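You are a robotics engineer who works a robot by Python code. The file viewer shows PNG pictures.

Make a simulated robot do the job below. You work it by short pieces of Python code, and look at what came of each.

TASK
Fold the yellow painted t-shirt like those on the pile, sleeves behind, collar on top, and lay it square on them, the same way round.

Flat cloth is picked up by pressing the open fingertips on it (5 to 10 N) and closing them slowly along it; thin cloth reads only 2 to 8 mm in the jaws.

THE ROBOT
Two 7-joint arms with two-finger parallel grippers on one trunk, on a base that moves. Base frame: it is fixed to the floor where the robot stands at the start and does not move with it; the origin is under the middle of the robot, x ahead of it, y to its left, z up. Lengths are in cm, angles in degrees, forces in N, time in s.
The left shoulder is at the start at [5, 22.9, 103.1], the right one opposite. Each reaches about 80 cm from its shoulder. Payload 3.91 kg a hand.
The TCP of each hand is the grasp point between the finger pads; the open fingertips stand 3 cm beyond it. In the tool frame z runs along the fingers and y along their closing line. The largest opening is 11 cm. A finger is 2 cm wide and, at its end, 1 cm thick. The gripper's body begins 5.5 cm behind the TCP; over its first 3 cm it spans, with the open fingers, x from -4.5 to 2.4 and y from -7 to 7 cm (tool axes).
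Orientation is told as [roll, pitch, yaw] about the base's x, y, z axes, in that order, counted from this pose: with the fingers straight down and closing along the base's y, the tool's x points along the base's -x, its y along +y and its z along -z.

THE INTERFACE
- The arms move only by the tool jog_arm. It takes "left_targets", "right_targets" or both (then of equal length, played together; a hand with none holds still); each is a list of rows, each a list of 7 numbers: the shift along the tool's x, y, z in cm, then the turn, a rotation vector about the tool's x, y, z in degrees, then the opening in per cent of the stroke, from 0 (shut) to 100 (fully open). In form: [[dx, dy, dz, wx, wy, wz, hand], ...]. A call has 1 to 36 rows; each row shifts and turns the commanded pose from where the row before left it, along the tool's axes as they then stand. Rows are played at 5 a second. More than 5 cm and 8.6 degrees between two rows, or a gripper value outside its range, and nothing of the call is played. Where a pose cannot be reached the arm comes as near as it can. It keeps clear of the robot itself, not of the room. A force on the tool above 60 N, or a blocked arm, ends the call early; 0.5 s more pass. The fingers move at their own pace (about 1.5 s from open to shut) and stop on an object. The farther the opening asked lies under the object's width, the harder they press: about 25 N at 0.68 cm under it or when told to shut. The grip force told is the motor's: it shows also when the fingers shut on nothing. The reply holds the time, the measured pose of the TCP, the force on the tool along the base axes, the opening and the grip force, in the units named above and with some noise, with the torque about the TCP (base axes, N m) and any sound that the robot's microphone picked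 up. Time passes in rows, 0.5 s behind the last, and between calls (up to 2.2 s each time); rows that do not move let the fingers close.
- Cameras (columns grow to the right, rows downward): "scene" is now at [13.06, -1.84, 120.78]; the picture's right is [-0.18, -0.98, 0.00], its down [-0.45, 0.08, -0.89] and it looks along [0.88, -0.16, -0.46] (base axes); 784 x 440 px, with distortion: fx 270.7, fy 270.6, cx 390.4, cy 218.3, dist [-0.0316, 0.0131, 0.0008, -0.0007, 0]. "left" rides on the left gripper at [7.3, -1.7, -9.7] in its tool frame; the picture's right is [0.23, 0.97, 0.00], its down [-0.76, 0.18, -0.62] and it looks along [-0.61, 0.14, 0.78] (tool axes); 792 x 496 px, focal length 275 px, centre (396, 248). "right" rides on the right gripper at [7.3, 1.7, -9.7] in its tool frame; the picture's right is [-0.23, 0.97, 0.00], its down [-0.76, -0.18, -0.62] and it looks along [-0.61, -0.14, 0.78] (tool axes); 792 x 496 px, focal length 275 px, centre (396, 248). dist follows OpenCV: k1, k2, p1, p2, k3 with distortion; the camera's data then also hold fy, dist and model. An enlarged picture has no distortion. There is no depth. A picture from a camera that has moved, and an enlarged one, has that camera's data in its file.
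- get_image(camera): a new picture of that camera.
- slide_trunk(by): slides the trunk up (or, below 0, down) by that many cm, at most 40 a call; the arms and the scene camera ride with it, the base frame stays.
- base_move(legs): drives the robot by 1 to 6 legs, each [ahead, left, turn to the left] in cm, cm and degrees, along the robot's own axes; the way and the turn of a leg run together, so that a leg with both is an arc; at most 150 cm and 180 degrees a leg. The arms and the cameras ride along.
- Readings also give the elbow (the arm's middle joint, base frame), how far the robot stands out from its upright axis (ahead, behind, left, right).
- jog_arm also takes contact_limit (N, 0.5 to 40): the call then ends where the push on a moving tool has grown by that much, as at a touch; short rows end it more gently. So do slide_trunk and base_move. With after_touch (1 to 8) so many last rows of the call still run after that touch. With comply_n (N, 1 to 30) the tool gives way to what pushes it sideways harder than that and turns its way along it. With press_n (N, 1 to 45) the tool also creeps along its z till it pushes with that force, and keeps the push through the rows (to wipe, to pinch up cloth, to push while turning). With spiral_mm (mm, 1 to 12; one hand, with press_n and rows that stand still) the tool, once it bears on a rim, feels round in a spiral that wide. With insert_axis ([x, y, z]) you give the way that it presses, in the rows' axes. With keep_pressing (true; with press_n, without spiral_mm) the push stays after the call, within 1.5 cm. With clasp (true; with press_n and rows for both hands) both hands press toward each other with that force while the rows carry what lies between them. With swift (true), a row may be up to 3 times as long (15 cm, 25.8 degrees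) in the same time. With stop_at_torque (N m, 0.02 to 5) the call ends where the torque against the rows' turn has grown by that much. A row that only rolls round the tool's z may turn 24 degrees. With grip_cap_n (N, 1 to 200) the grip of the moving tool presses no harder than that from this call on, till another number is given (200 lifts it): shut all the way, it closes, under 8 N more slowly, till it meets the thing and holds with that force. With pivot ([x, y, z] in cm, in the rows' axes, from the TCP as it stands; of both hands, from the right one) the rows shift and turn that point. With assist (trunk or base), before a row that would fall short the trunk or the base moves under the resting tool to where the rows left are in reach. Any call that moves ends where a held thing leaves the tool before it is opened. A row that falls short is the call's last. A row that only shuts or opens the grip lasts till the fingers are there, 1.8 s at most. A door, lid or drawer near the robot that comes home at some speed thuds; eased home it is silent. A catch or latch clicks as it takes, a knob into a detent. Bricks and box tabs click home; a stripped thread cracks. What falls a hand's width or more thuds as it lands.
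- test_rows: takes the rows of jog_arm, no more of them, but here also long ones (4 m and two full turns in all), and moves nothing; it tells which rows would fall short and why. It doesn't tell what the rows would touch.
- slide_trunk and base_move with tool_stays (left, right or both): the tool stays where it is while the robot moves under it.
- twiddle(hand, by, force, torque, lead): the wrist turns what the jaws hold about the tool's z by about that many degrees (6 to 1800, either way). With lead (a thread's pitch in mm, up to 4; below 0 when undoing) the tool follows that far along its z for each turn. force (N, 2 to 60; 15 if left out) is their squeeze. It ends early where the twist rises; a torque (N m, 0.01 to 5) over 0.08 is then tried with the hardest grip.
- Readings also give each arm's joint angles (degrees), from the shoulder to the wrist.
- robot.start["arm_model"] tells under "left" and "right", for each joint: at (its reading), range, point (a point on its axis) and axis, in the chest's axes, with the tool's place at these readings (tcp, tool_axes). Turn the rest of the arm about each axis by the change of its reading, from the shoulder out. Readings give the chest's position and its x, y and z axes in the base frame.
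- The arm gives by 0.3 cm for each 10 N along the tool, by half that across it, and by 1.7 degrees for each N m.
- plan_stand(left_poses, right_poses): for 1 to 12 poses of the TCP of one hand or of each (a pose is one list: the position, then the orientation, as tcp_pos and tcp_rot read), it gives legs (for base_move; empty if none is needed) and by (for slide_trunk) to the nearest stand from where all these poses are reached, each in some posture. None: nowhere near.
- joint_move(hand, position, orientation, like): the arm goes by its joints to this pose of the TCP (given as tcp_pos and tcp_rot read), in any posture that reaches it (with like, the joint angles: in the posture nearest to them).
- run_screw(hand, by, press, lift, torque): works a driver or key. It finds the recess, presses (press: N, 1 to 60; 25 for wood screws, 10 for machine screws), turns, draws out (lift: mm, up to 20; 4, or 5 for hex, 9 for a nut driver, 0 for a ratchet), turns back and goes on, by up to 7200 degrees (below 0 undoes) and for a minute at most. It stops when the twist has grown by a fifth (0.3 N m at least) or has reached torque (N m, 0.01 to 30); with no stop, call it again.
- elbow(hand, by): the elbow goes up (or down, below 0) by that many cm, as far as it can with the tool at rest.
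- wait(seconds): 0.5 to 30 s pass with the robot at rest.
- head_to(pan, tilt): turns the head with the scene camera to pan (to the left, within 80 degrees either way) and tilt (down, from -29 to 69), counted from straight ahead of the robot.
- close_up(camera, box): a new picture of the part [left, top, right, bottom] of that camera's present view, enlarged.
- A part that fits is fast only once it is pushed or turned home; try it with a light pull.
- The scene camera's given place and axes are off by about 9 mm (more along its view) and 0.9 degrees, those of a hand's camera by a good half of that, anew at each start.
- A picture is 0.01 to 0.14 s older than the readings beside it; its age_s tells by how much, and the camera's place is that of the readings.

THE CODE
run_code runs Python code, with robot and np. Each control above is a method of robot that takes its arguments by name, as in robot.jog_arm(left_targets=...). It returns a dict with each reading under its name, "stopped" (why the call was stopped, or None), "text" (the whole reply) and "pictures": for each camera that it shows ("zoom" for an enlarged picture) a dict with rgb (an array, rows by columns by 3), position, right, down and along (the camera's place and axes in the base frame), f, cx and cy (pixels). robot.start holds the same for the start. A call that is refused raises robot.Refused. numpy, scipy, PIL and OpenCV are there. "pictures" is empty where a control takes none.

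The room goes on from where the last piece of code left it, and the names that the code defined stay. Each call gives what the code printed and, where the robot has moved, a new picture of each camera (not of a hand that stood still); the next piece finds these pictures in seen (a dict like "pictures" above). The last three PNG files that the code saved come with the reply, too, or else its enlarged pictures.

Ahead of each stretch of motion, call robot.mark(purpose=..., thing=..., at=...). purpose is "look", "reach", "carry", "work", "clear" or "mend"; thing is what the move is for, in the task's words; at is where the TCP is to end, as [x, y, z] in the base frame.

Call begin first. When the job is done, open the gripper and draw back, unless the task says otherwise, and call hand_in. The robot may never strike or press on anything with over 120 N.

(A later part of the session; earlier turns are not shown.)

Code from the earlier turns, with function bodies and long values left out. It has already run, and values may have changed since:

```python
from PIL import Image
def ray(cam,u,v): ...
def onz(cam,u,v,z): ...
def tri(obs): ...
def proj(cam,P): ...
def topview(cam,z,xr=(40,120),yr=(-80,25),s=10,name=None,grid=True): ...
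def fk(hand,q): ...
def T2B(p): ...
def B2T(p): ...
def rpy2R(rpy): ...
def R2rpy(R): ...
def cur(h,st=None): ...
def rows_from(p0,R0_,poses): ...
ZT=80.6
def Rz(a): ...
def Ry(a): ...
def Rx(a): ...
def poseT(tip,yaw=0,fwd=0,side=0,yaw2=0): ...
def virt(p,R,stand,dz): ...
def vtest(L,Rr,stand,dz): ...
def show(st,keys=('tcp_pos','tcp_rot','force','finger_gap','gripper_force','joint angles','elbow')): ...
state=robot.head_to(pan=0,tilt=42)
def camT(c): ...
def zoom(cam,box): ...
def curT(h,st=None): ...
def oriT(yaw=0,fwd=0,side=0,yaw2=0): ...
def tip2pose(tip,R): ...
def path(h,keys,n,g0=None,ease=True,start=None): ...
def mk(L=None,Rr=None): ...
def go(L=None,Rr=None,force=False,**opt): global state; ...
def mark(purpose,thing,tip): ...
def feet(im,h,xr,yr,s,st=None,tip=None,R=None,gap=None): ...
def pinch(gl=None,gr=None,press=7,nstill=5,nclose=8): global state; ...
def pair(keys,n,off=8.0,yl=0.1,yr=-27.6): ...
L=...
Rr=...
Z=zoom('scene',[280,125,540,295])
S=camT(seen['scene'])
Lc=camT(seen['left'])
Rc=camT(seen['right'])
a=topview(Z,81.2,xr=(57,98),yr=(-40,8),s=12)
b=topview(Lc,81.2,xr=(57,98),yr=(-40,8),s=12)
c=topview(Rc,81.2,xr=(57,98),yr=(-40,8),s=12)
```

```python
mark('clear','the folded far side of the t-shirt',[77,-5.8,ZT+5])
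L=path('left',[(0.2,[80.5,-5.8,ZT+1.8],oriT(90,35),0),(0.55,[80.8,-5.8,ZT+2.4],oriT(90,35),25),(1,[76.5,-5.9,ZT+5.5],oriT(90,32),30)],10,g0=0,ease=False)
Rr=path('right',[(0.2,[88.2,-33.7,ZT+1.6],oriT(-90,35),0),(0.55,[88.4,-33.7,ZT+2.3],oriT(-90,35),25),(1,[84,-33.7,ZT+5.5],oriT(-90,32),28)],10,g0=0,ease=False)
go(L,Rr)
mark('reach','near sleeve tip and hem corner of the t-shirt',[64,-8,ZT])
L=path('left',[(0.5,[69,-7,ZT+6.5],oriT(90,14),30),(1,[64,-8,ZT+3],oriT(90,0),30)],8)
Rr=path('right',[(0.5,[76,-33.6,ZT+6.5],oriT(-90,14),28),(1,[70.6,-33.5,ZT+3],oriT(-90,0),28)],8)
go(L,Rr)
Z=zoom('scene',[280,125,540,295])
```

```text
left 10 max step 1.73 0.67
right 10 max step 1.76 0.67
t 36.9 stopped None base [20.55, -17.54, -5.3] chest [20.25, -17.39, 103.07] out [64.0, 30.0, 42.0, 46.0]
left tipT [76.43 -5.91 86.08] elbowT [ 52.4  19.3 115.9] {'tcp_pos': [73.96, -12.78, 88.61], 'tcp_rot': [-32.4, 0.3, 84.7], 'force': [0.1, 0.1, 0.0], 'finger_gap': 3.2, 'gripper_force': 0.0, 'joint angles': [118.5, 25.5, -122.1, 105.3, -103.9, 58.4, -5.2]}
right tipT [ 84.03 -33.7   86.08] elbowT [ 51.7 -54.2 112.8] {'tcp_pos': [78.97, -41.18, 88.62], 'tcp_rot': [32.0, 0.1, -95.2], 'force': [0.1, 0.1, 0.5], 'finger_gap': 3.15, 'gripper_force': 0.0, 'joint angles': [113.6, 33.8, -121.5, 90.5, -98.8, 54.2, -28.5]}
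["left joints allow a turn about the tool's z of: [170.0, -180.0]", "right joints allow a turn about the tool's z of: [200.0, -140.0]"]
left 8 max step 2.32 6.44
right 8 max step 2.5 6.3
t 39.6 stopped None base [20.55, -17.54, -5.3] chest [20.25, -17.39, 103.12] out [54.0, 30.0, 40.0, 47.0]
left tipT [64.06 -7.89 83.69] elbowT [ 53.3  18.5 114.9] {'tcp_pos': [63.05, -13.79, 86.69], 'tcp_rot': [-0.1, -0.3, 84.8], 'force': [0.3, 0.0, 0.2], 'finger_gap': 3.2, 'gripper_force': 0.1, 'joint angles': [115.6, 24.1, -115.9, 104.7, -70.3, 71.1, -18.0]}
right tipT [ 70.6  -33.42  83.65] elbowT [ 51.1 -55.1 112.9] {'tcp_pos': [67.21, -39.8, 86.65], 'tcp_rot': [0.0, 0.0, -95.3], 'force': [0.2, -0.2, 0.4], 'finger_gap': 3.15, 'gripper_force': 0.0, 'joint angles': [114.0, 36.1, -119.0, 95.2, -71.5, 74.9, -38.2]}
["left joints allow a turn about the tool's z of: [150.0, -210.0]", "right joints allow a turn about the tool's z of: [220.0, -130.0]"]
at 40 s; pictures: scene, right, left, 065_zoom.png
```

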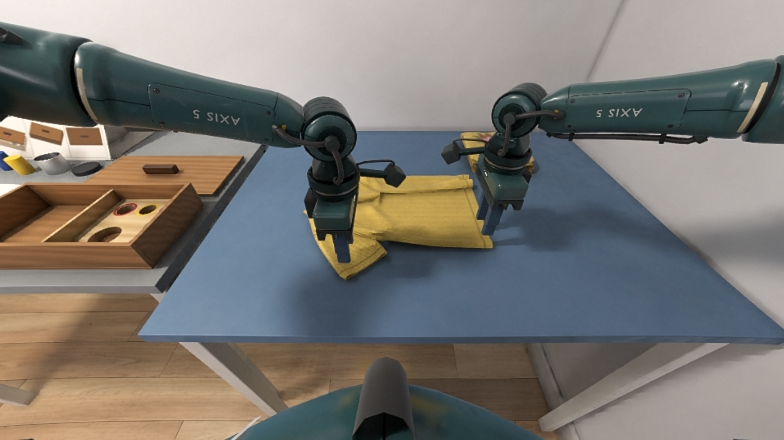

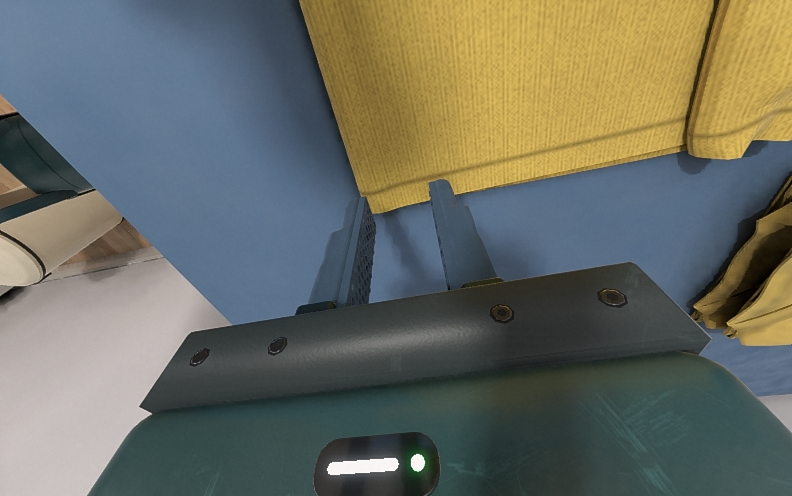

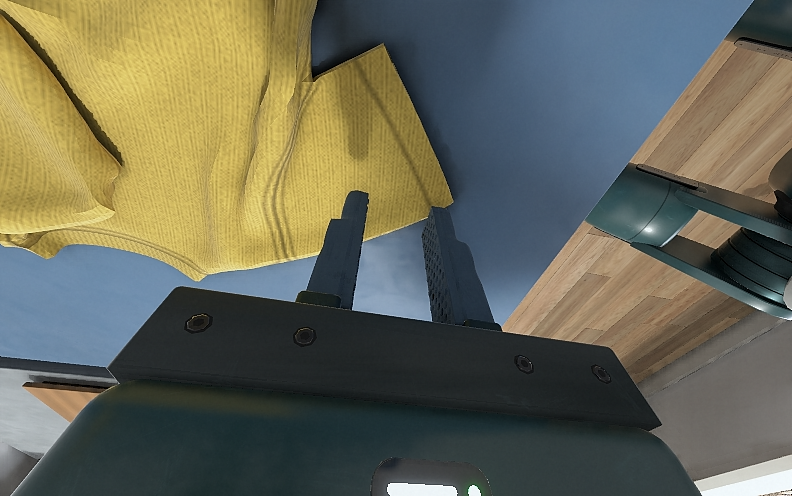

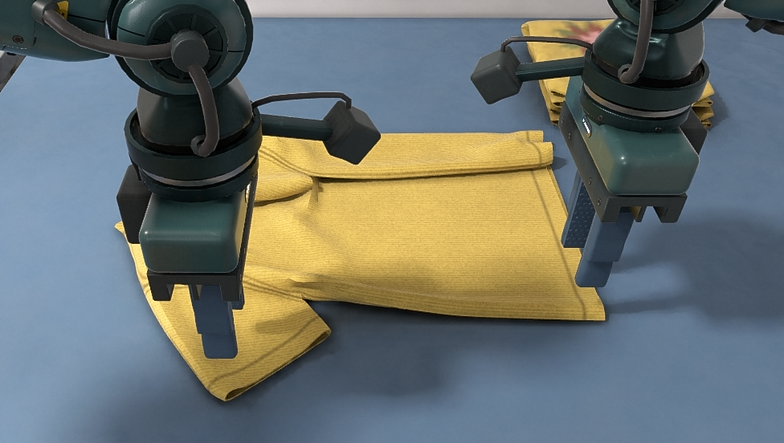

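```python
S=camT(seen['scene']);Lc=camT(seen['left']);Rc=camT(seen['right'])
xr=(57,97)
a=feet(topview(Lc,80.8,xr,(-20,8),20),'left',xr,(-20,8),20)
b=feet(topview(Rc,80.8,xr,(-42,-16),20),'right',xr,(-42,-16),20)
Image.fromarray(np.hstack([a,b])).save('a.png')
Image.fromarray(zoom('left',[0,0,420,290])['rgb']).save('b.png')
Image.fromarray(zoom('right',[620,60,792,200])['rgb']).save('c.png')
```

```text
at 40 s; pictures: a.png, b.png, c.png
```

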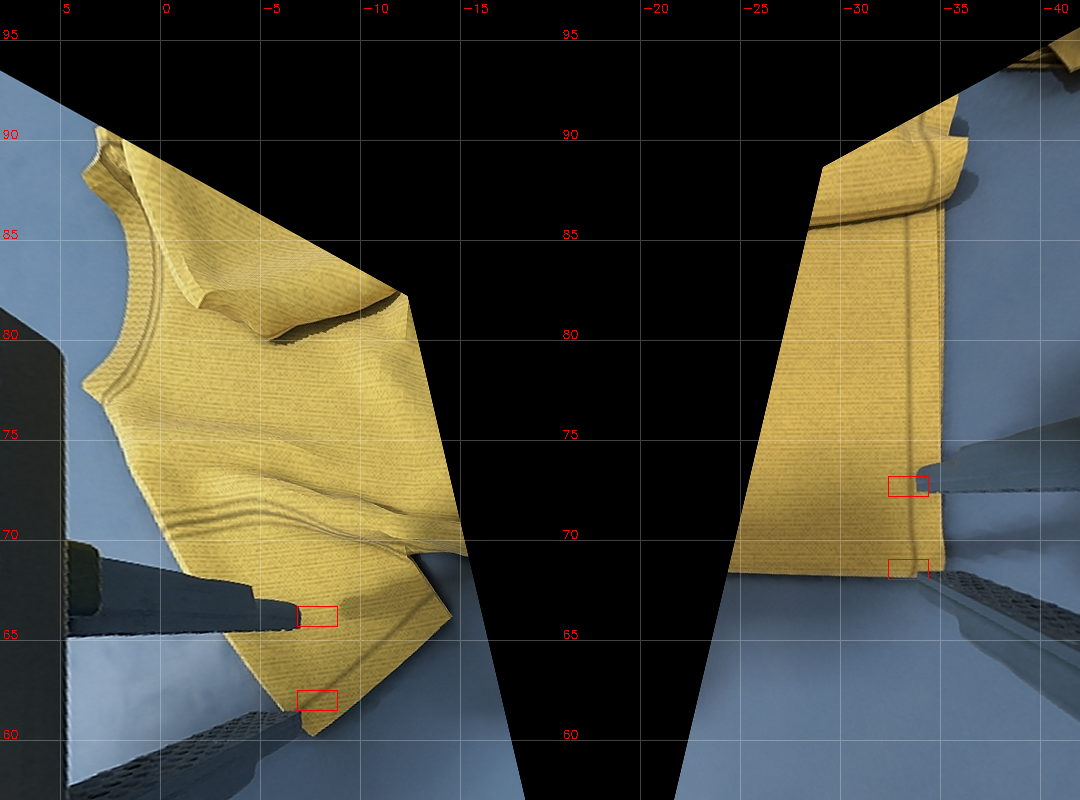

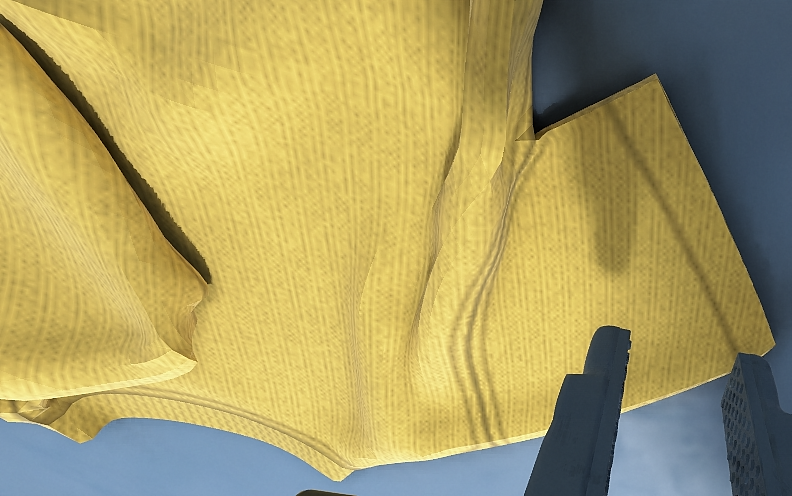

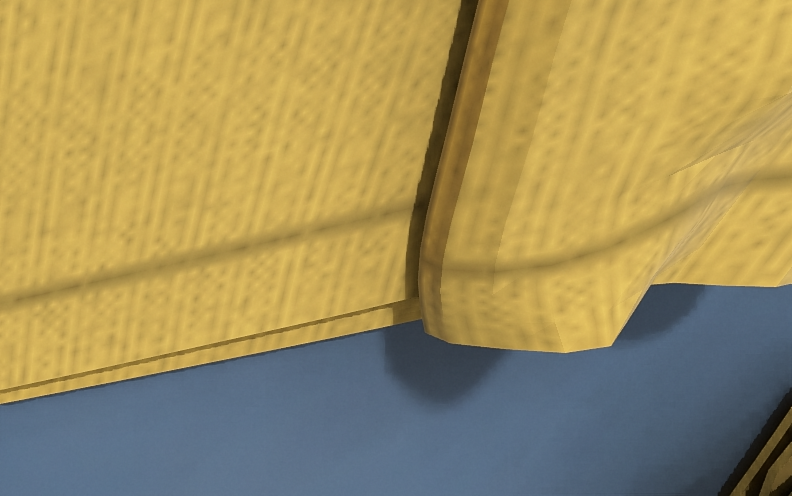

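```python
def standT(st=None):
    st=st or state;b=st['robot x, y, heading'];p=B2T([b[0],b[1],0]);return np.array([p[0],p[1],b[2]+5.3])
print(standT())
Lk=[tip2pose([X,Y,ZT+h],oriT(90,f)) for X,Y,h,f in [(64,-8,0,0),(68,-7.6,8,0),(76,-7.2,10.5,-10),(82,-7,6,-22),(85,-7,2,-30),(88,-7,5,-28)]]
Rk=[tip2pose([X,Y,ZT+h],oriT(-90,f)) for X,Y,h,f in [(70.4,-33.5,0,0),(72,-33.5,3,0),(75,-33.5,4,-12),(77,-33.5,3,-25),(78,-33.5,1.6,-35),(82,-33.5,5,-32)]]
t=vtest(Lk,Rk,(34,-15,0),0);print(t)
if 'every' in t:
    s=standT()
    mark('reach','near sleeve tip and hem corner of the t-shirt',[64,-8,ZT])
    state=robot.base_move(legs=[[float(34-s[0]),float(-15-s[1]),0]],tool_stays='both');show(state);print(standT())
```

```text
[ 22.08232265 -15.56679563   0.        ]
left hand would fall short: row 6 (row 6: joint 6 at its end (1 is at the shoulder); short by 0.4 cm and 0.0 degrees; no clear posture reaches the last pose from here; it does with the base 10.0 cm ahead and 0.0 to the left; it does with the tool turned by [-3.0, -30.0, 0.0] degrees about the base axes; with assist the robot looks for a place from which the rows are in reach)
at 40 s; pictures: scene
```

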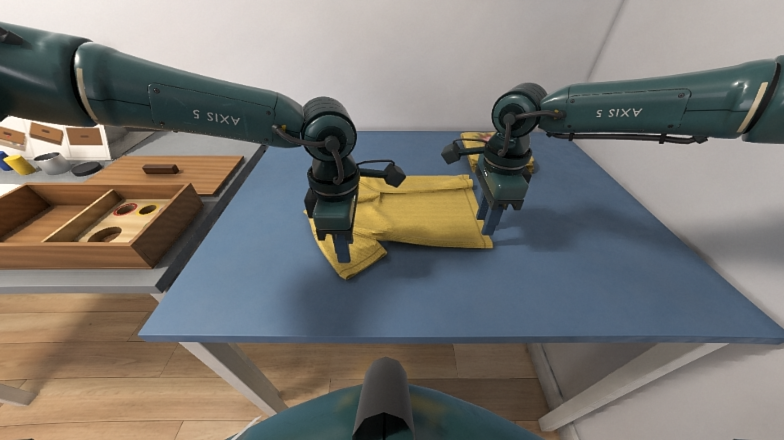

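```python
mark('reach','near sleeve tip and hem corner of the t-shirt',[64,-8,ZT])
state=robot.base_move(legs=[[12.5,0,0]],tool_stays='both');show(state);print(standT())
Lc=camT(robot.get_image(camera='left')['pictures']['left']);Rc=camT(robot.get_image(camera='right')['pictures']['right'])
xr=(57,97)
a=feet(topview(Lc,80.8,xr,(-20,8),20),'left',xr,(-20,8),20)
b=feet(topview(Rc,80.8,xr,(-42,-16),20),'right',xr,(-42,-16),20)
Image.fromarray(np.hstack([a,b])).save('a.png')
```

```text
t 42.7 stopped None base [32.73, -18.74, -5.1] chest [32.89, -18.51, 103.15] out [42.0, 30.0, 42.0, 52.0]
left tipT [64.23 -7.87 83.7 ] elbowT [ 64.3  19.7 117.3] {'tcp_pos': [63.23, -13.79, 86.7], 'tcp_rot': [0.1, -0.3, 84.5], 'force': [0.7, 0.2, -0.2], 'finger_gap': 3.2, 'gripper_force': 0.0, 'joint angles': [121.4, 26.3, -114.2, 129.9, -72.7, 66.3, 3.4]}
right tipT [ 70.77 -33.38  83.62] elbowT [ 59.2 -59.8 114. ] {'tcp_pos': [67.38, -39.77, 86.62], 'tcp_rot': [0.1, 0.0, -95.2], 'force': [0.0, 0.1, 0.2], 'finger_gap': 3.15, 'gripper_force': 0.1, 'joint angles': [121.6, 47.2, -121.1, 125.1, -76.2, 72.9, -19.9]}
[ 34.32109418 -15.63659152   0.2       ]
at 43 s; pictures: scene, a.png
```

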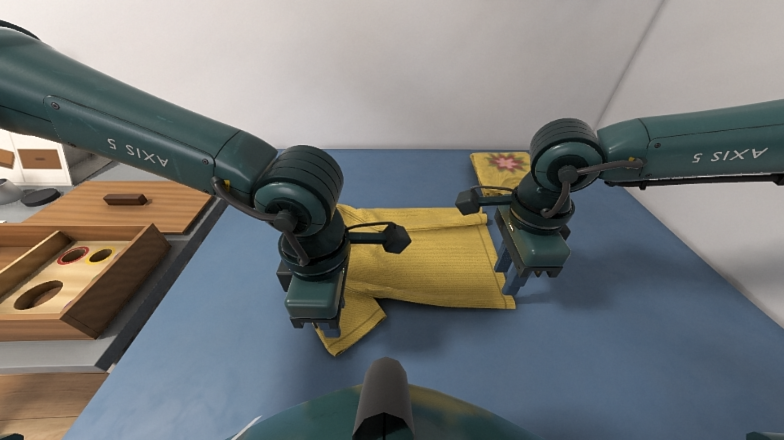

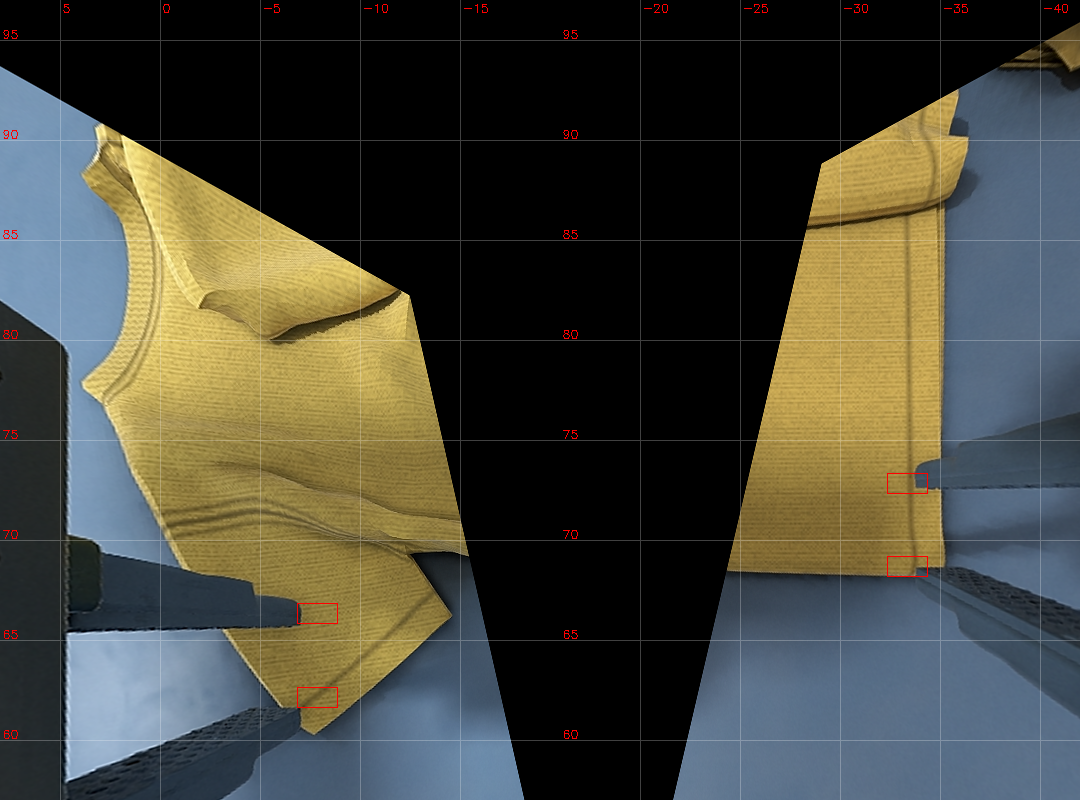

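```python
L=path('left',[(1,[63.3,-7.8,ZT+0.6],oriT(90),28)],3,g0=29)
Rr=path('right',[(1,[70.35,-33.7,ZT+0.6],oriT(-90),25)],3,g0=28)
go(L,Rr)
pinch(28,25,nstill=4,nclose=5)
zoom('left',[300,130,500,260]);zoom('right',[300,130,500,260])
```

```text
left 3 max step 1.25 0.17
right 3 max step 1.16 0.07
t 43.8 stopped None base [32.74, -18.74, -5.1] chest [32.93, -18.51, 103.15] out [41.0, 30.0, 41.0, 52.0]
left tipT [63.29 -7.8  81.16] elbowT [ 65.   19.3 116.2] {'tcp_pos': [62.31, -13.6, 84.16], 'tcp_rot': [0.2, 0.2, 84.5], 'force': [0.5, -0.1, 0.1], 'finger_gap': 3.2, 'gripper_force': 0.0, 'joint angles': [118.8, 25.4, -116.7, 132.2, -78.1, 63.2, 7.4]}
right tipT [ 70.38 -33.73  81.2 ] elbowT [ 59.5 -60.1 112.9] {'tcp_pos': [66.96, -40.09, 84.2], 'tcp_rot': [0.0, 0.0, -95.2], 'force': [0.2, 0.1, -0.3], 'finger_gap': 2.83, 'gripper_force': 0.0, 'joint angles': [118.9, 47.7, -122.9, 126.3, -80.3, 70.6, -18.6]}
["left joints allow a turn about the tool's z of: [180.0, -200.0]", "right joints allow a turn about the tool's z of: [190.0, -150.0]"]
t 46.9 stopped None base [32.74, -18.74, -5.1] chest [32.87, -18.5, 103.15] out [41.0, 30.0, 41.0, 52.0]
left tipT [63.35 -7.83 80.42] elbowT [ 65.3  18.9 115.9] {'tcp_pos': [62.35, -13.65, 83.42], 'tcp_rot': [-0.1, 0.0, 84.5], 'force': [0.3, 1.5, 9.5], 'finger_gap': 0.21, 'gripper_force': 25.4, 'joint angles': [117.9, 24.7, -117.5, 132.1, -79.9, 62.7, 8.3]}
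right tipT [ 70.39 -33.66  80.4 ] elbowT [ 59.8 -59.9 112.5] {'tcp_pos': [66.96, -40.01, 83.4], 'tcp_rot': [0.3, -0.1, -95.4], 'force': [-0.3, -0.9, 6.1], 'finger_gap': 0.21, 'gripper_force': 24.8, 'joint angles': [117.7, 47.4, -123.3, 126.3, -81.9, 69.7, -17.6]}
["left joints allow a turn about the tool's z of: [180.0, -200.0]", "right joints allow a turn about the tool's z of: [190.0, -150.0]"]
at 47 s; pictures: scene, right, left, 078_zoom.png, 079_zoom.png
```

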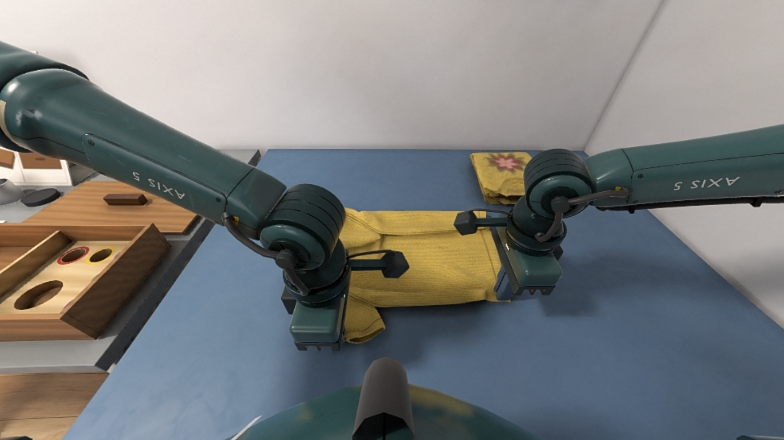

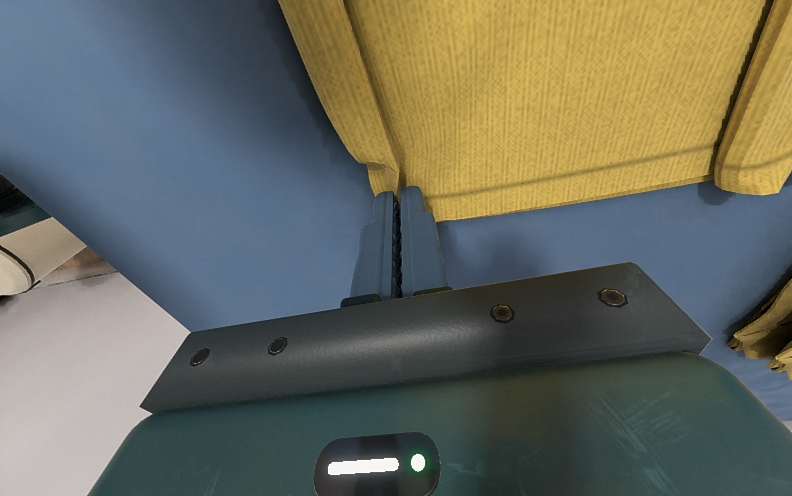

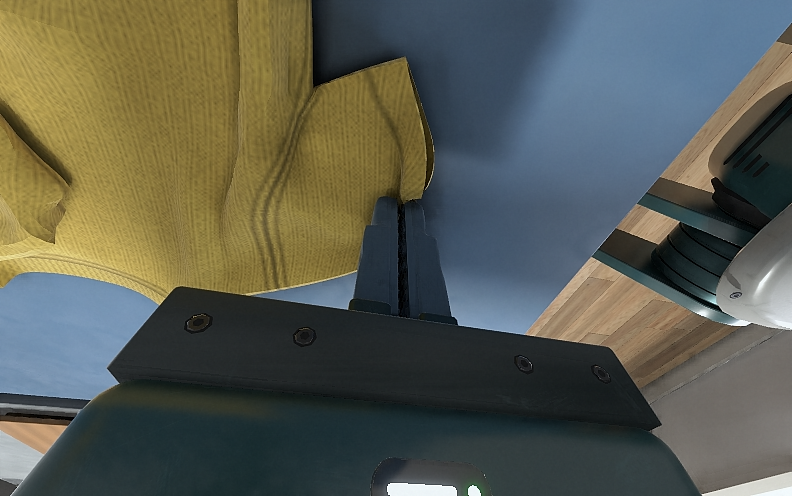

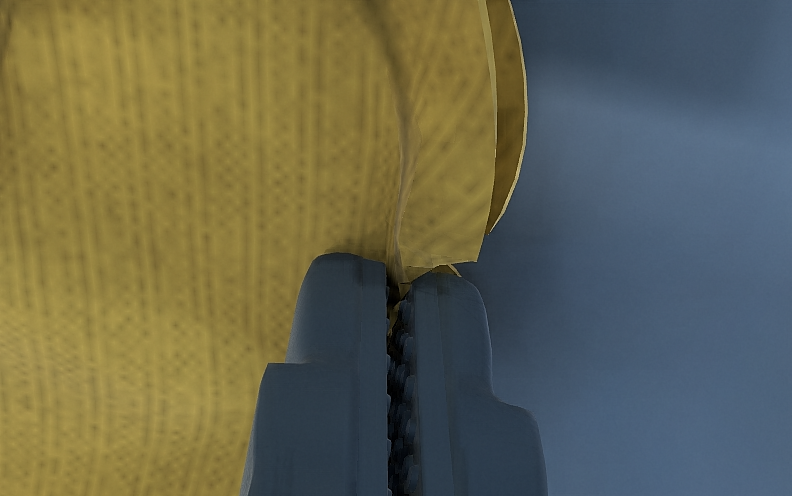

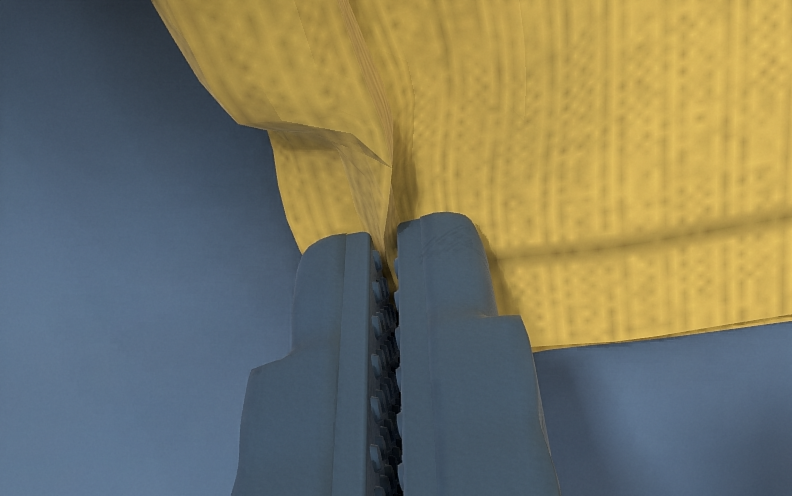

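```python
S=camT(seen['scene']);Lc=camT(seen['left']);Rc=camT(seen['right'])
print('far fold',onz(S,420,210,81.3).round(1),'collar near tip',onz(Lc,160,302,80.9).round(1),'flap edge',onz(Rc,715,181,81).round(1))
mark('work','fold the near side and sleeve onto the back',[84.5,-7,ZT+2])
L=path('left',[(0.35,[64.3,-7.7,ZT+4.5],oriT(90,0),0),(0.7,[68.5,-7.5,ZT+9],oriT(90,-4),0),(1,[74.5,-7.2,ZT+10.8],oriT(90,-10),0)],10)
Rr=path('right',[(0.35,[70.8,-33.7,ZT+1.8],oriT(-90,0),0),(0.7,[72.2,-33.7,ZT+3.3],oriT(-90,-5),0),(1,[74.5,-33.7,ZT+3.9],oriT(-90,-12),0)],10)
go(L,Rr)
Z=zoom('scene',[270,170,570,360])
```

```text
far fold [ 90.6 -21.5  81.3] collar near tip [77.3  2.4 80.9] flap edge [ 85.5 -35.5  81. ]
left 10 max step 2.7 2.5
right 10 max step 1.11 2.92
t 49.4 stopped None base [32.74, -18.74, -5.1] chest [32.92, -18.52, 103.06] out [50.0, 30.0, 41.0, 49.0]
left tipT [74.51 -7.13 91.1 ] elbowT [ 64.9  19.6 116.3] {'tcp_pos': [74.05, -14.02, 94.05], 'tcp_rot': [10.0, 0.1, 84.9], 'force': [0.2, 0.1, 0.0], 'finger_gap': 0.21, 'gripper_force': 25.4, 'joint angles': [118.7, 26.1, -108.6, 98.9, -56.0, 85.7, -24.3]}
right tipT [ 74.51 -33.73  84.19] elbowT [ 62.1 -57.4 112.7] {'tcp_pos': [71.72, -40.53, 87.12], 'tcp_rot': [-12.4, 0.1, -95.3], 'force': [0.0, 0.1, -0.5], 'finger_gap': 0.21, 'gripper_force': 24.9, 'joint angles': [115.5, 41.4, -118.1, 105.7, -63.5, 82.1, -34.3]}
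["left joints allow a turn about the tool's z of: [160.0, -220.0]", "right joints allow a turn about the tool's z of: [220.0, -140.0]"]
at 49 s; pictures: scene, right, left, 083_zoom.png
```

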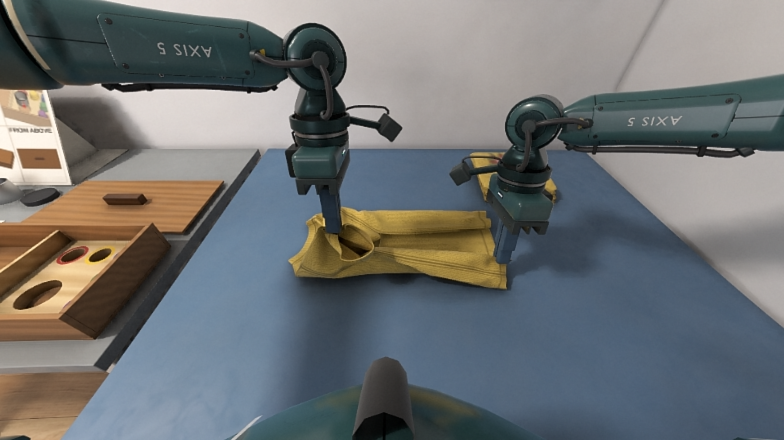

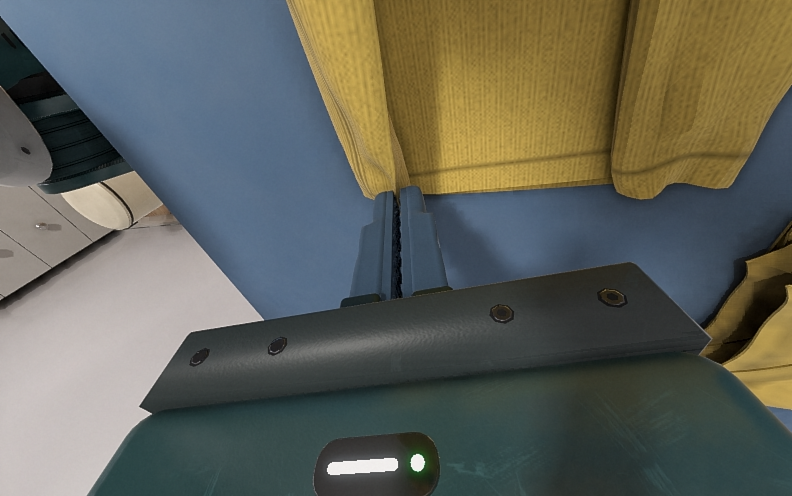

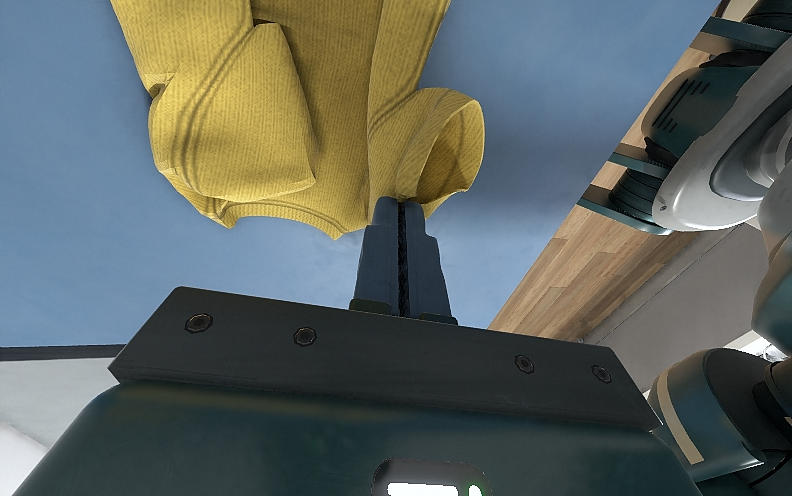

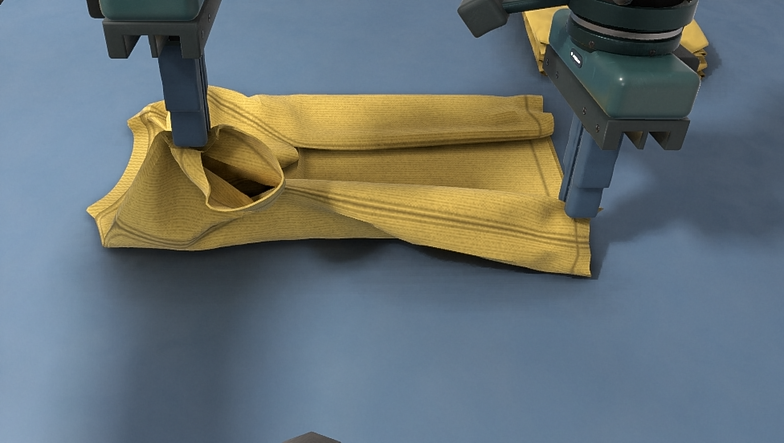

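```python
print([onz(Z,u,v,81.0).round(1) for u,v in [(590,275),(420,245),(340,238),(200,250),(105,246),(87,208)]])
L=path('left',[(0.5,[81,-7.0,ZT+7.5],oriT(90,-20),0),(1,[84.8,-6.8,ZT+3.0],oriT(90,-27),0)],9)
Rr=path('right',[(0.5,[77.8,-33.8,ZT+3.2],oriT(-90,-24),0),(1,[80.3,-33.8,ZT+1.8],oriT(-90,-33),0)],9)
go(L,Rr)
Z=zoom('scene',[270,170,570,360])
Image.fromarray(Z['rgb']).save('b.png')
Lc=camT(seen['left']);Rc=camT(seen['right'])
xr=(66,98);yr=(-40,8)
Image.fromarray(np.hstack([topview(c,81.2,xr,yr,12) for c in (Z,Lc,Rc)])).save('a.png')
```

```text
[array([ 71.4, -33.9,  81. ]), array([ 73.8, -22.4,  81. ]), array([ 74.5, -16.6,  81. ]), array([73.4, -6.6, 81. ]), array([73.7,  0.4, 81. ]), array([77.2,  2.7, 81. ])]
left 9 max step 2.29 3.02
right 9 max step 1.15 3.51
t 51.7 stopped None base [32.74, -18.74, -5.1] chest [32.93, -18.53, 103.18] out [66.0, 30.0, 33.0, 42.0]
left tipT [84.79 -6.84 83.6 ] elbowT [ 70.1  10.  107.2] {'tcp_pos': [85.14, -14.77, 86.28], 'tcp_rot': [26.8, -0.1, 84.6], 'force': [0.2, 0.2, 0.0], 'finger_gap': 0.21, 'gripper_force': 24.7, 'joint angles': [98.8, 7.8, -111.0, 49.2, -53.8, 102.4, -51.5]}
right tipT [ 80.27 -33.83  82.34] elbowT [ 67.9 -49.8 108.4] {'tcp_pos': [78.42, -41.25, 84.86], 'tcp_rot': [-32.9, 0.1, -95.2], 'force': [0.2, 0.1, -0.5], 'finger_gap': 0.21, 'gripper_force': 25.2, 'joint angles': [102.3, 25.3, -117.9, 67.7, -50.9, 100.7, -54.0]}
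["left joints allow a turn about the tool's z of: [120.0, -230.0]", "right joints allow a turn about the tool's z of: [230.0, -120.0]"]
at 52 s; pictures: scene, right, left, b.png, a.png
```

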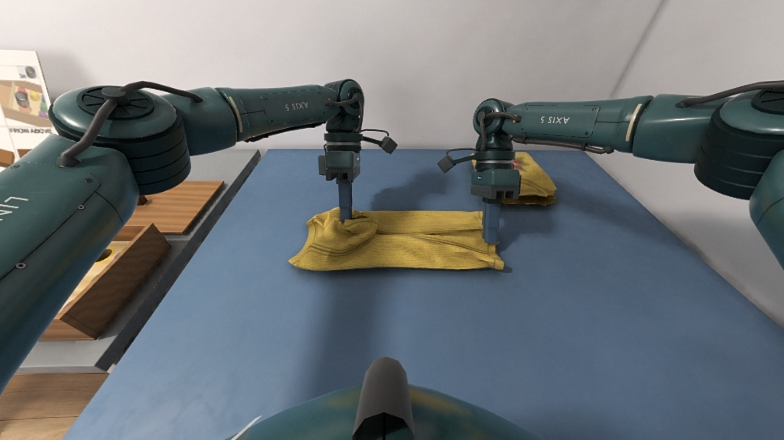

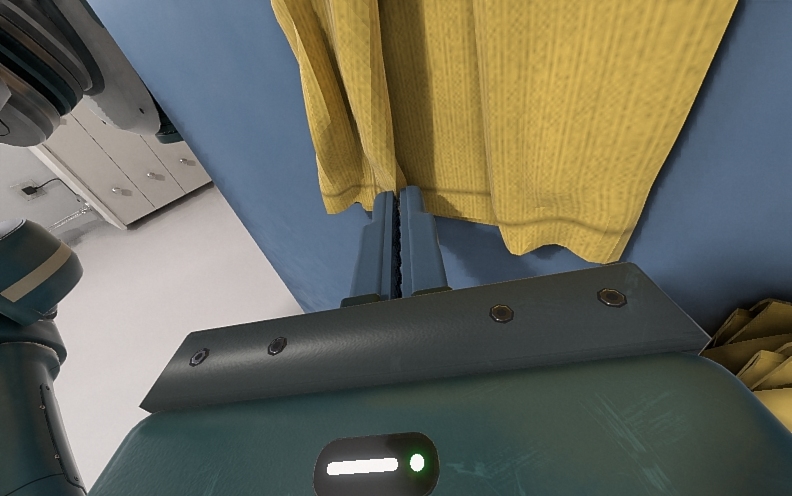

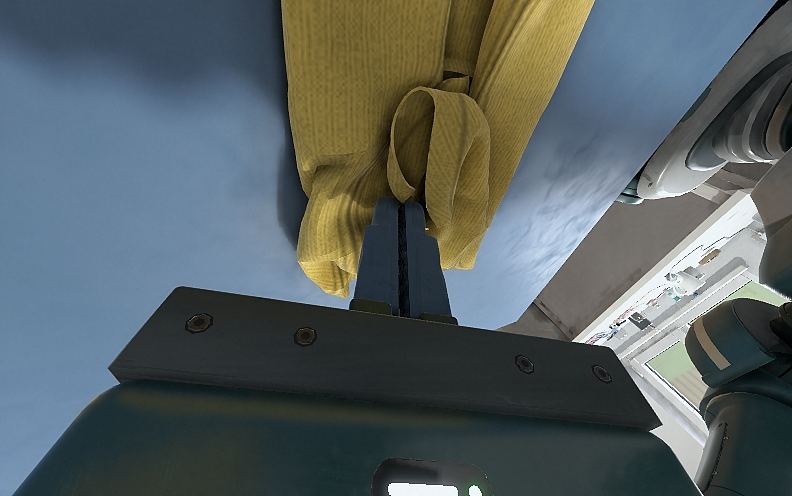

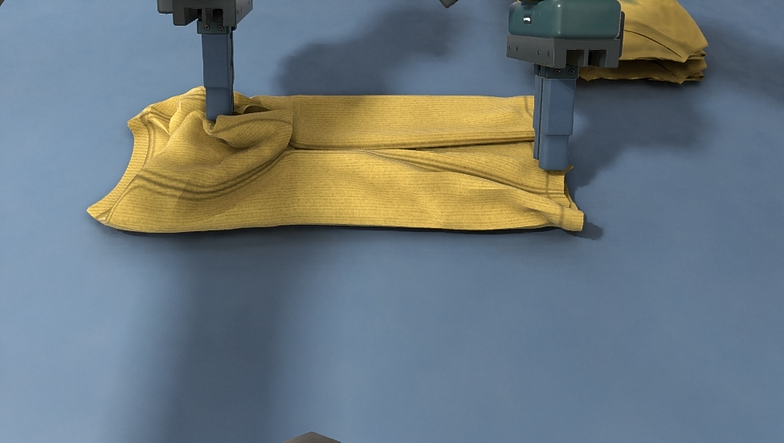

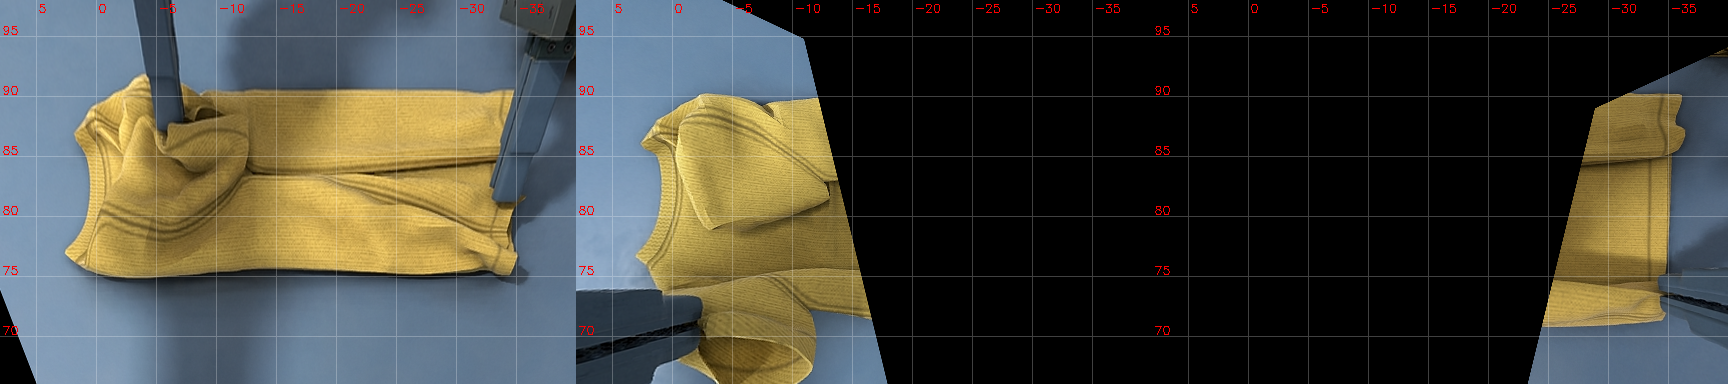

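```python
mark('clear','the folded near side of the t-shirt',[88,-6,ZT+10])
L=path('left',[(0.12,[84.9,-6.8,ZT+2.6],oriT(90,-27),0),(0.45,[84.7,-6.8,ZT+2.9],oriT(90,-27),25),(0.7,[87,-6.7,ZT+5],oriT(90,-18),30),(1,[88,-5,ZT+11],oriT(90,0),35)],13,g0=0,ease=False)
Rr=path('right',[(0.12,[80.3,-33.8,ZT+1.6],oriT(-90,-33),0),(0.45,[80.0,-33.8,ZT+2.1],oriT(-90,-33),25),(0.7,[83,-33.8,ZT+4.5],oriT(-90,-24),30),(1,[85,-31,ZT+11],oriT(-90,-4),35)],13,g0=0,ease=False)
go(L,Rr)
def pic(c): return camT(robot.get_image(camera=c)['pictures'][c])
Z=zoom('scene',[270,170,570,360]);Lc=pic('left');Rc=pic('right')
Image.fromarray(Z['rgb']).save('b.png')
Image.fromarray(np.hstack([topview(c,81.2,xr,yr,12) for c in (Z,Lc,Rc)])).save('a.png')
```

```text
left 13 max step 2.04 4.62
right 13 max step 2.36 5.13
t 54.9 stopped None base [32.74, -18.74, -5.1] chest [32.96, -18.55, 103.14] out [59.0, 30.0, 39.0, 44.0]
left tipT [88.07 -5.02 91.52] elbowT [ 66.8  16.1 115. ] {'tcp_pos': [87.25, -13.14, 94.52], 'tcp_rot': [0.4, 0.0, 84.5], 'force': [0.7, 0.0, -0.4], 'finger_gap': 3.7, 'gripper_force': 0.1, 'joint angles': [114.7, 19.4, -111.3, 73.0, -63.7, 85.8, -42.1]}
right tipT [ 85.04 -30.96  91.59] elbowT [ 64.7 -51.5 115.8] {'tcp_pos': [82.02, -38.69, 94.58], 'tcp_rot': [-3.8, -0.3, -95.4], 'force': [0.3, 0.2, -0.5], 'finger_gap': 3.7, 'gripper_force': 0.0, 'joint angles': [118.4, 28.6, -114.8, 82.1, -61.4, 87.0, -43.3]}
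["left joints allow a turn about the tool's z of: [130.0, -230.0]", "right joints allow a turn about the tool's z of: [230.0, -130.0]"]
at 55 s; pictures: scene, right, left, b.png, a.png
```

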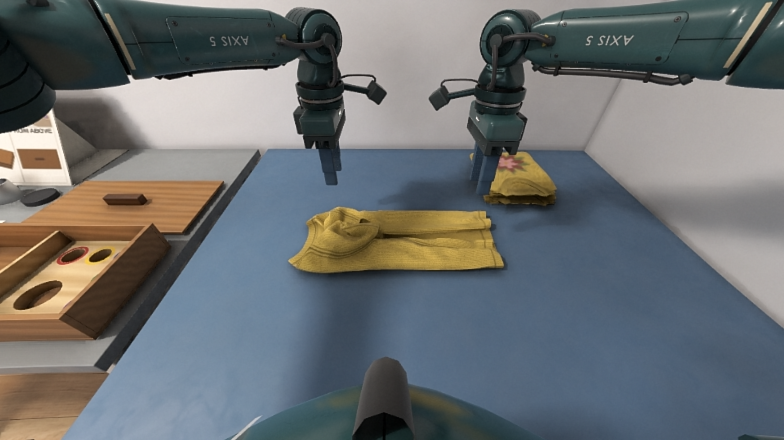

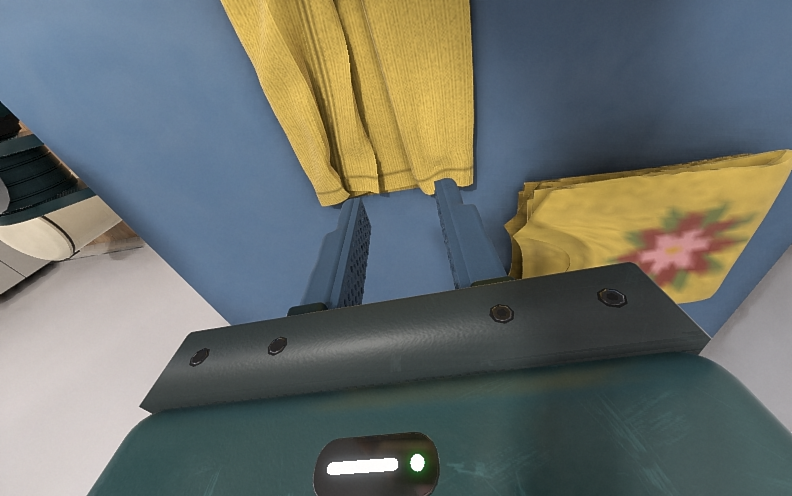

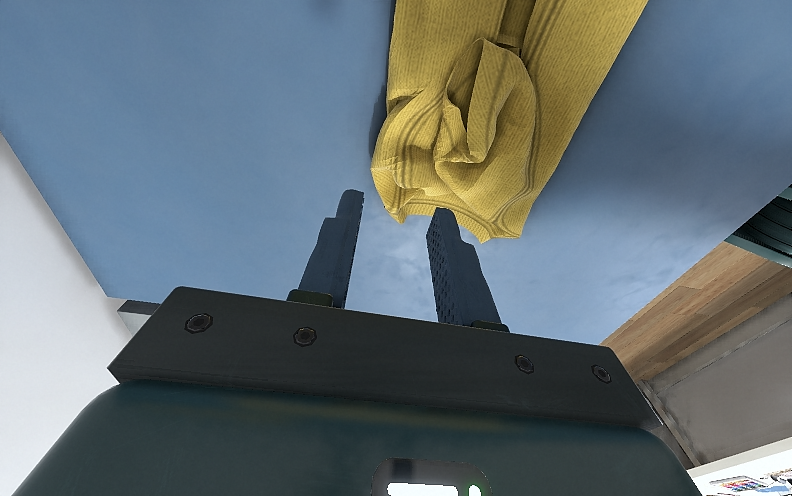

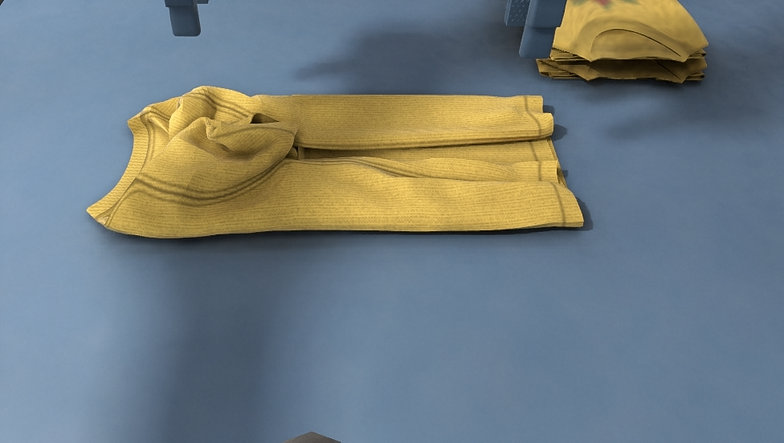

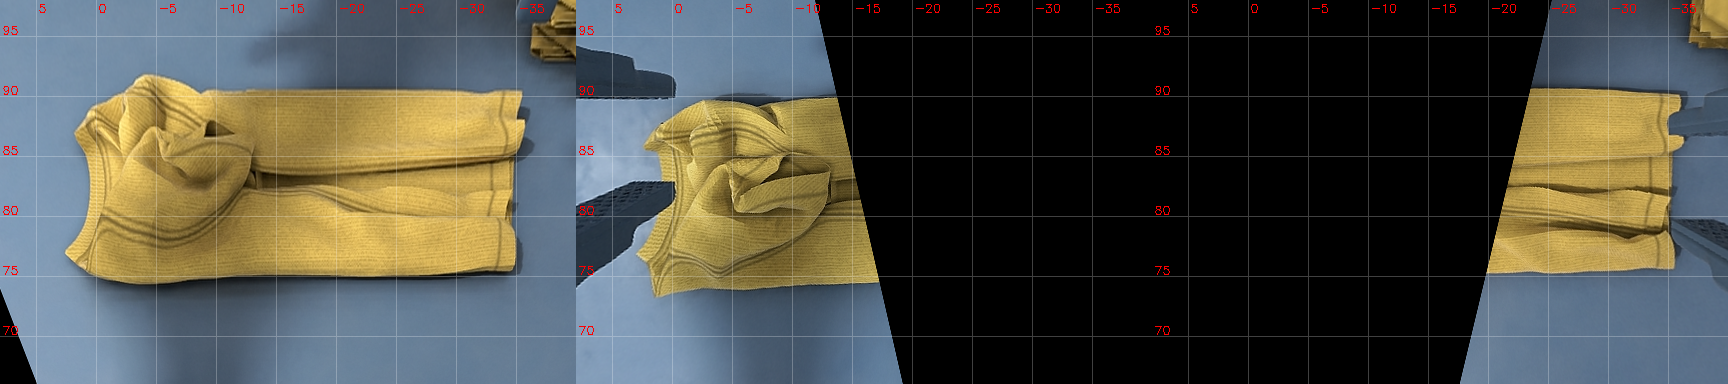

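```python
Za=zoom('scene',[285,195,405,280]);Zl=zoom('left',[340,20,580,250])
Image.fromarray(Za['rgb']).save('a.png');Image.fromarray(Zl['rgb']).save('b.png')
```

```text
at 55 s; pictures: a.png, b.png
```

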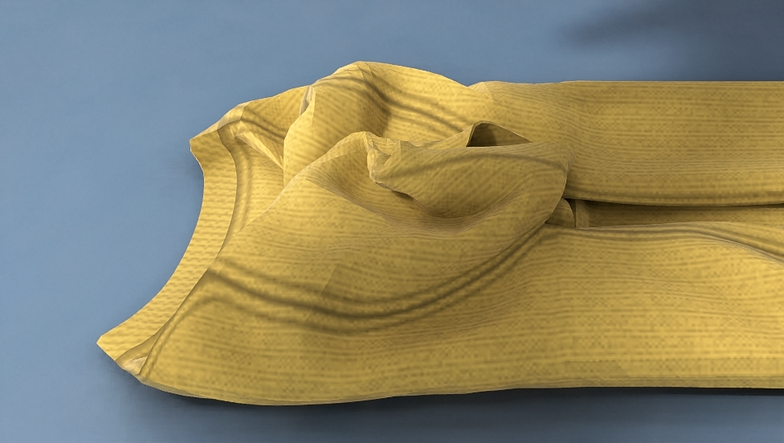

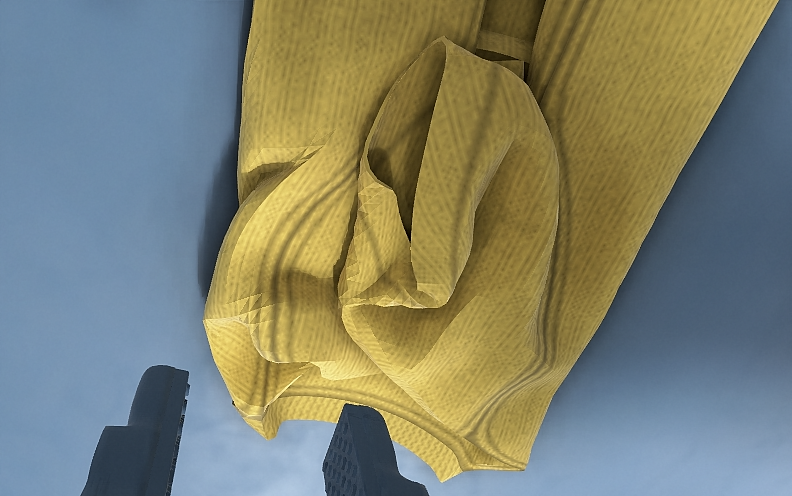

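```python
for n,a,b in [('collarN',(97,342),(443,482)),('collarF',(190,142),(272,440)),('underarm corner',(570,150),(443,37)),('tip',(370,178),(445,305)),('apex',(365,132),(343,305)),('hole',(480,122),(365,152)),('farbump',(312,88),(255,345)),('farbump2',(355,62),(225,300)),('far kink',(485,85),(243,175)),('valley',(420,222),(450,340)),('seam',(335,325),(548,350))]:
    print(n,tri([(Za,*a),(Zl,*b)]))
Zr=zoom('right',[280,100,500,230])
```

```text
collarN (array([76.88,  2.69, 81.36]), [0.19, 0.19])
collarF (array([85.76,  1.47, 82.31]), [0.22, 0.22])
underarm corner (array([ 84.41, -13.13,  83.05]), [0.01, 0.01])
tip (array([81.64, -6.3 , 84.32]), [0.04, 0.04])
apex (array([84.9 , -5.43, 83.56]), [0.19, 0.19])
hole (array([85.66, -9.84, 83.3 ]), [0.08, 0.08])
farbump (array([87.6 , -3.08, 83.35]), [0.11, 0.11])
farbump2 (array([89.02, -4.54, 83.45]), [0.09, 0.09])
far kink (array([89.19, -8.94, 82.24]), [0.66, 0.66])
valley (array([80.71, -6.58, 83.73]), [1.6, 1.6])
seam (array([76.41, -5.4 , 82.83]), [0.36, 0.36])
at 55 s; pictures: 097_zoom.png
```

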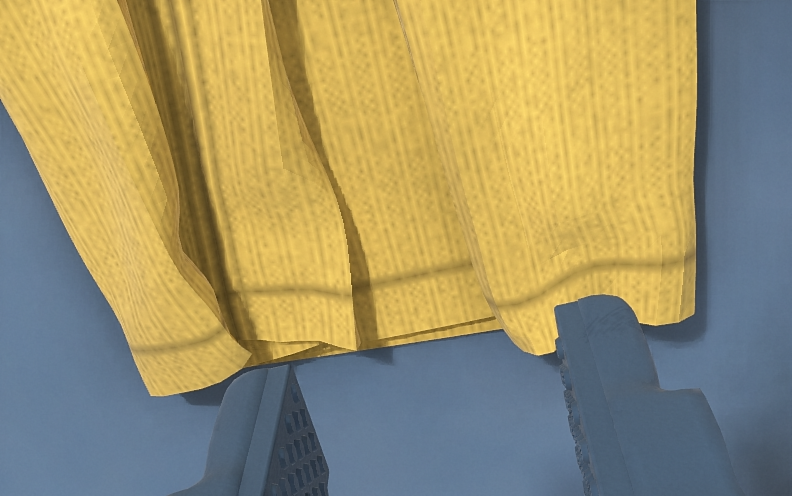

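```python
mark('mend','the curled sleeve end of the t-shirt',[88.5,-7,84])
L=path('left',[(0.35,[80.5,-6.5,88],oriT(50,0),24),(0.52,[78.3,-7,84.2],oriT(25,0),20),(0.6,[79.2,-7,83.0],oriT(15,0),20),(0.78,[84.5,-7,82.9],oriT(3,0),20),(0.9,[88.2,-7,83.6],oriT(0,0),20),(1,[89,-6.5,87.5],oriT(0,0),20)],24,g0=35)
go(L,None)
Za=zoom('scene',[285,195,405,280]);Lc=pic('left')
```

```text
left 24 max step 1.66 6.8
t 60.3 stopped None base [32.74, -18.74, -5.1] chest [32.94, -18.53, 103.2] out [59.0, 30.0, 38.0, 44.0]
left tipT [88.97 -6.38 87.56] elbowT [ 68.5  15.6 110.8] {'tcp_pos': [87.99, -14.57, 90.56], 'tcp_rot': [0.0, -0.2, -5.2], 'force': [0.3, 0.0, 0.1], 'finger_gap': 2.19, 'gripper_force': 0.0, 'joint angles': [105.6, 18.5, -103.8, 71.8, -73.4, 86.4, -129.1]}
right tipT [ 85.03 -30.94  91.62] elbowT [ 64.7 -51.5 115.8] {'tcp_pos': [82.02, -38.67, 94.61], 'tcp_rot': [-4.0, -0.3, -95.3], 'force': [0.1, 0.1, -0.6], 'finger_gap': 3.7, 'gripper_force': 0.1, 'joint angles': [118.3, 28.5, -114.8, 81.9, -61.3, 87.0, -43.4]}
["left joints allow a turn about the tool's z of: [40.0, -310.0]"]
at 60 s; pictures: scene, left, 100_zoom.png
```

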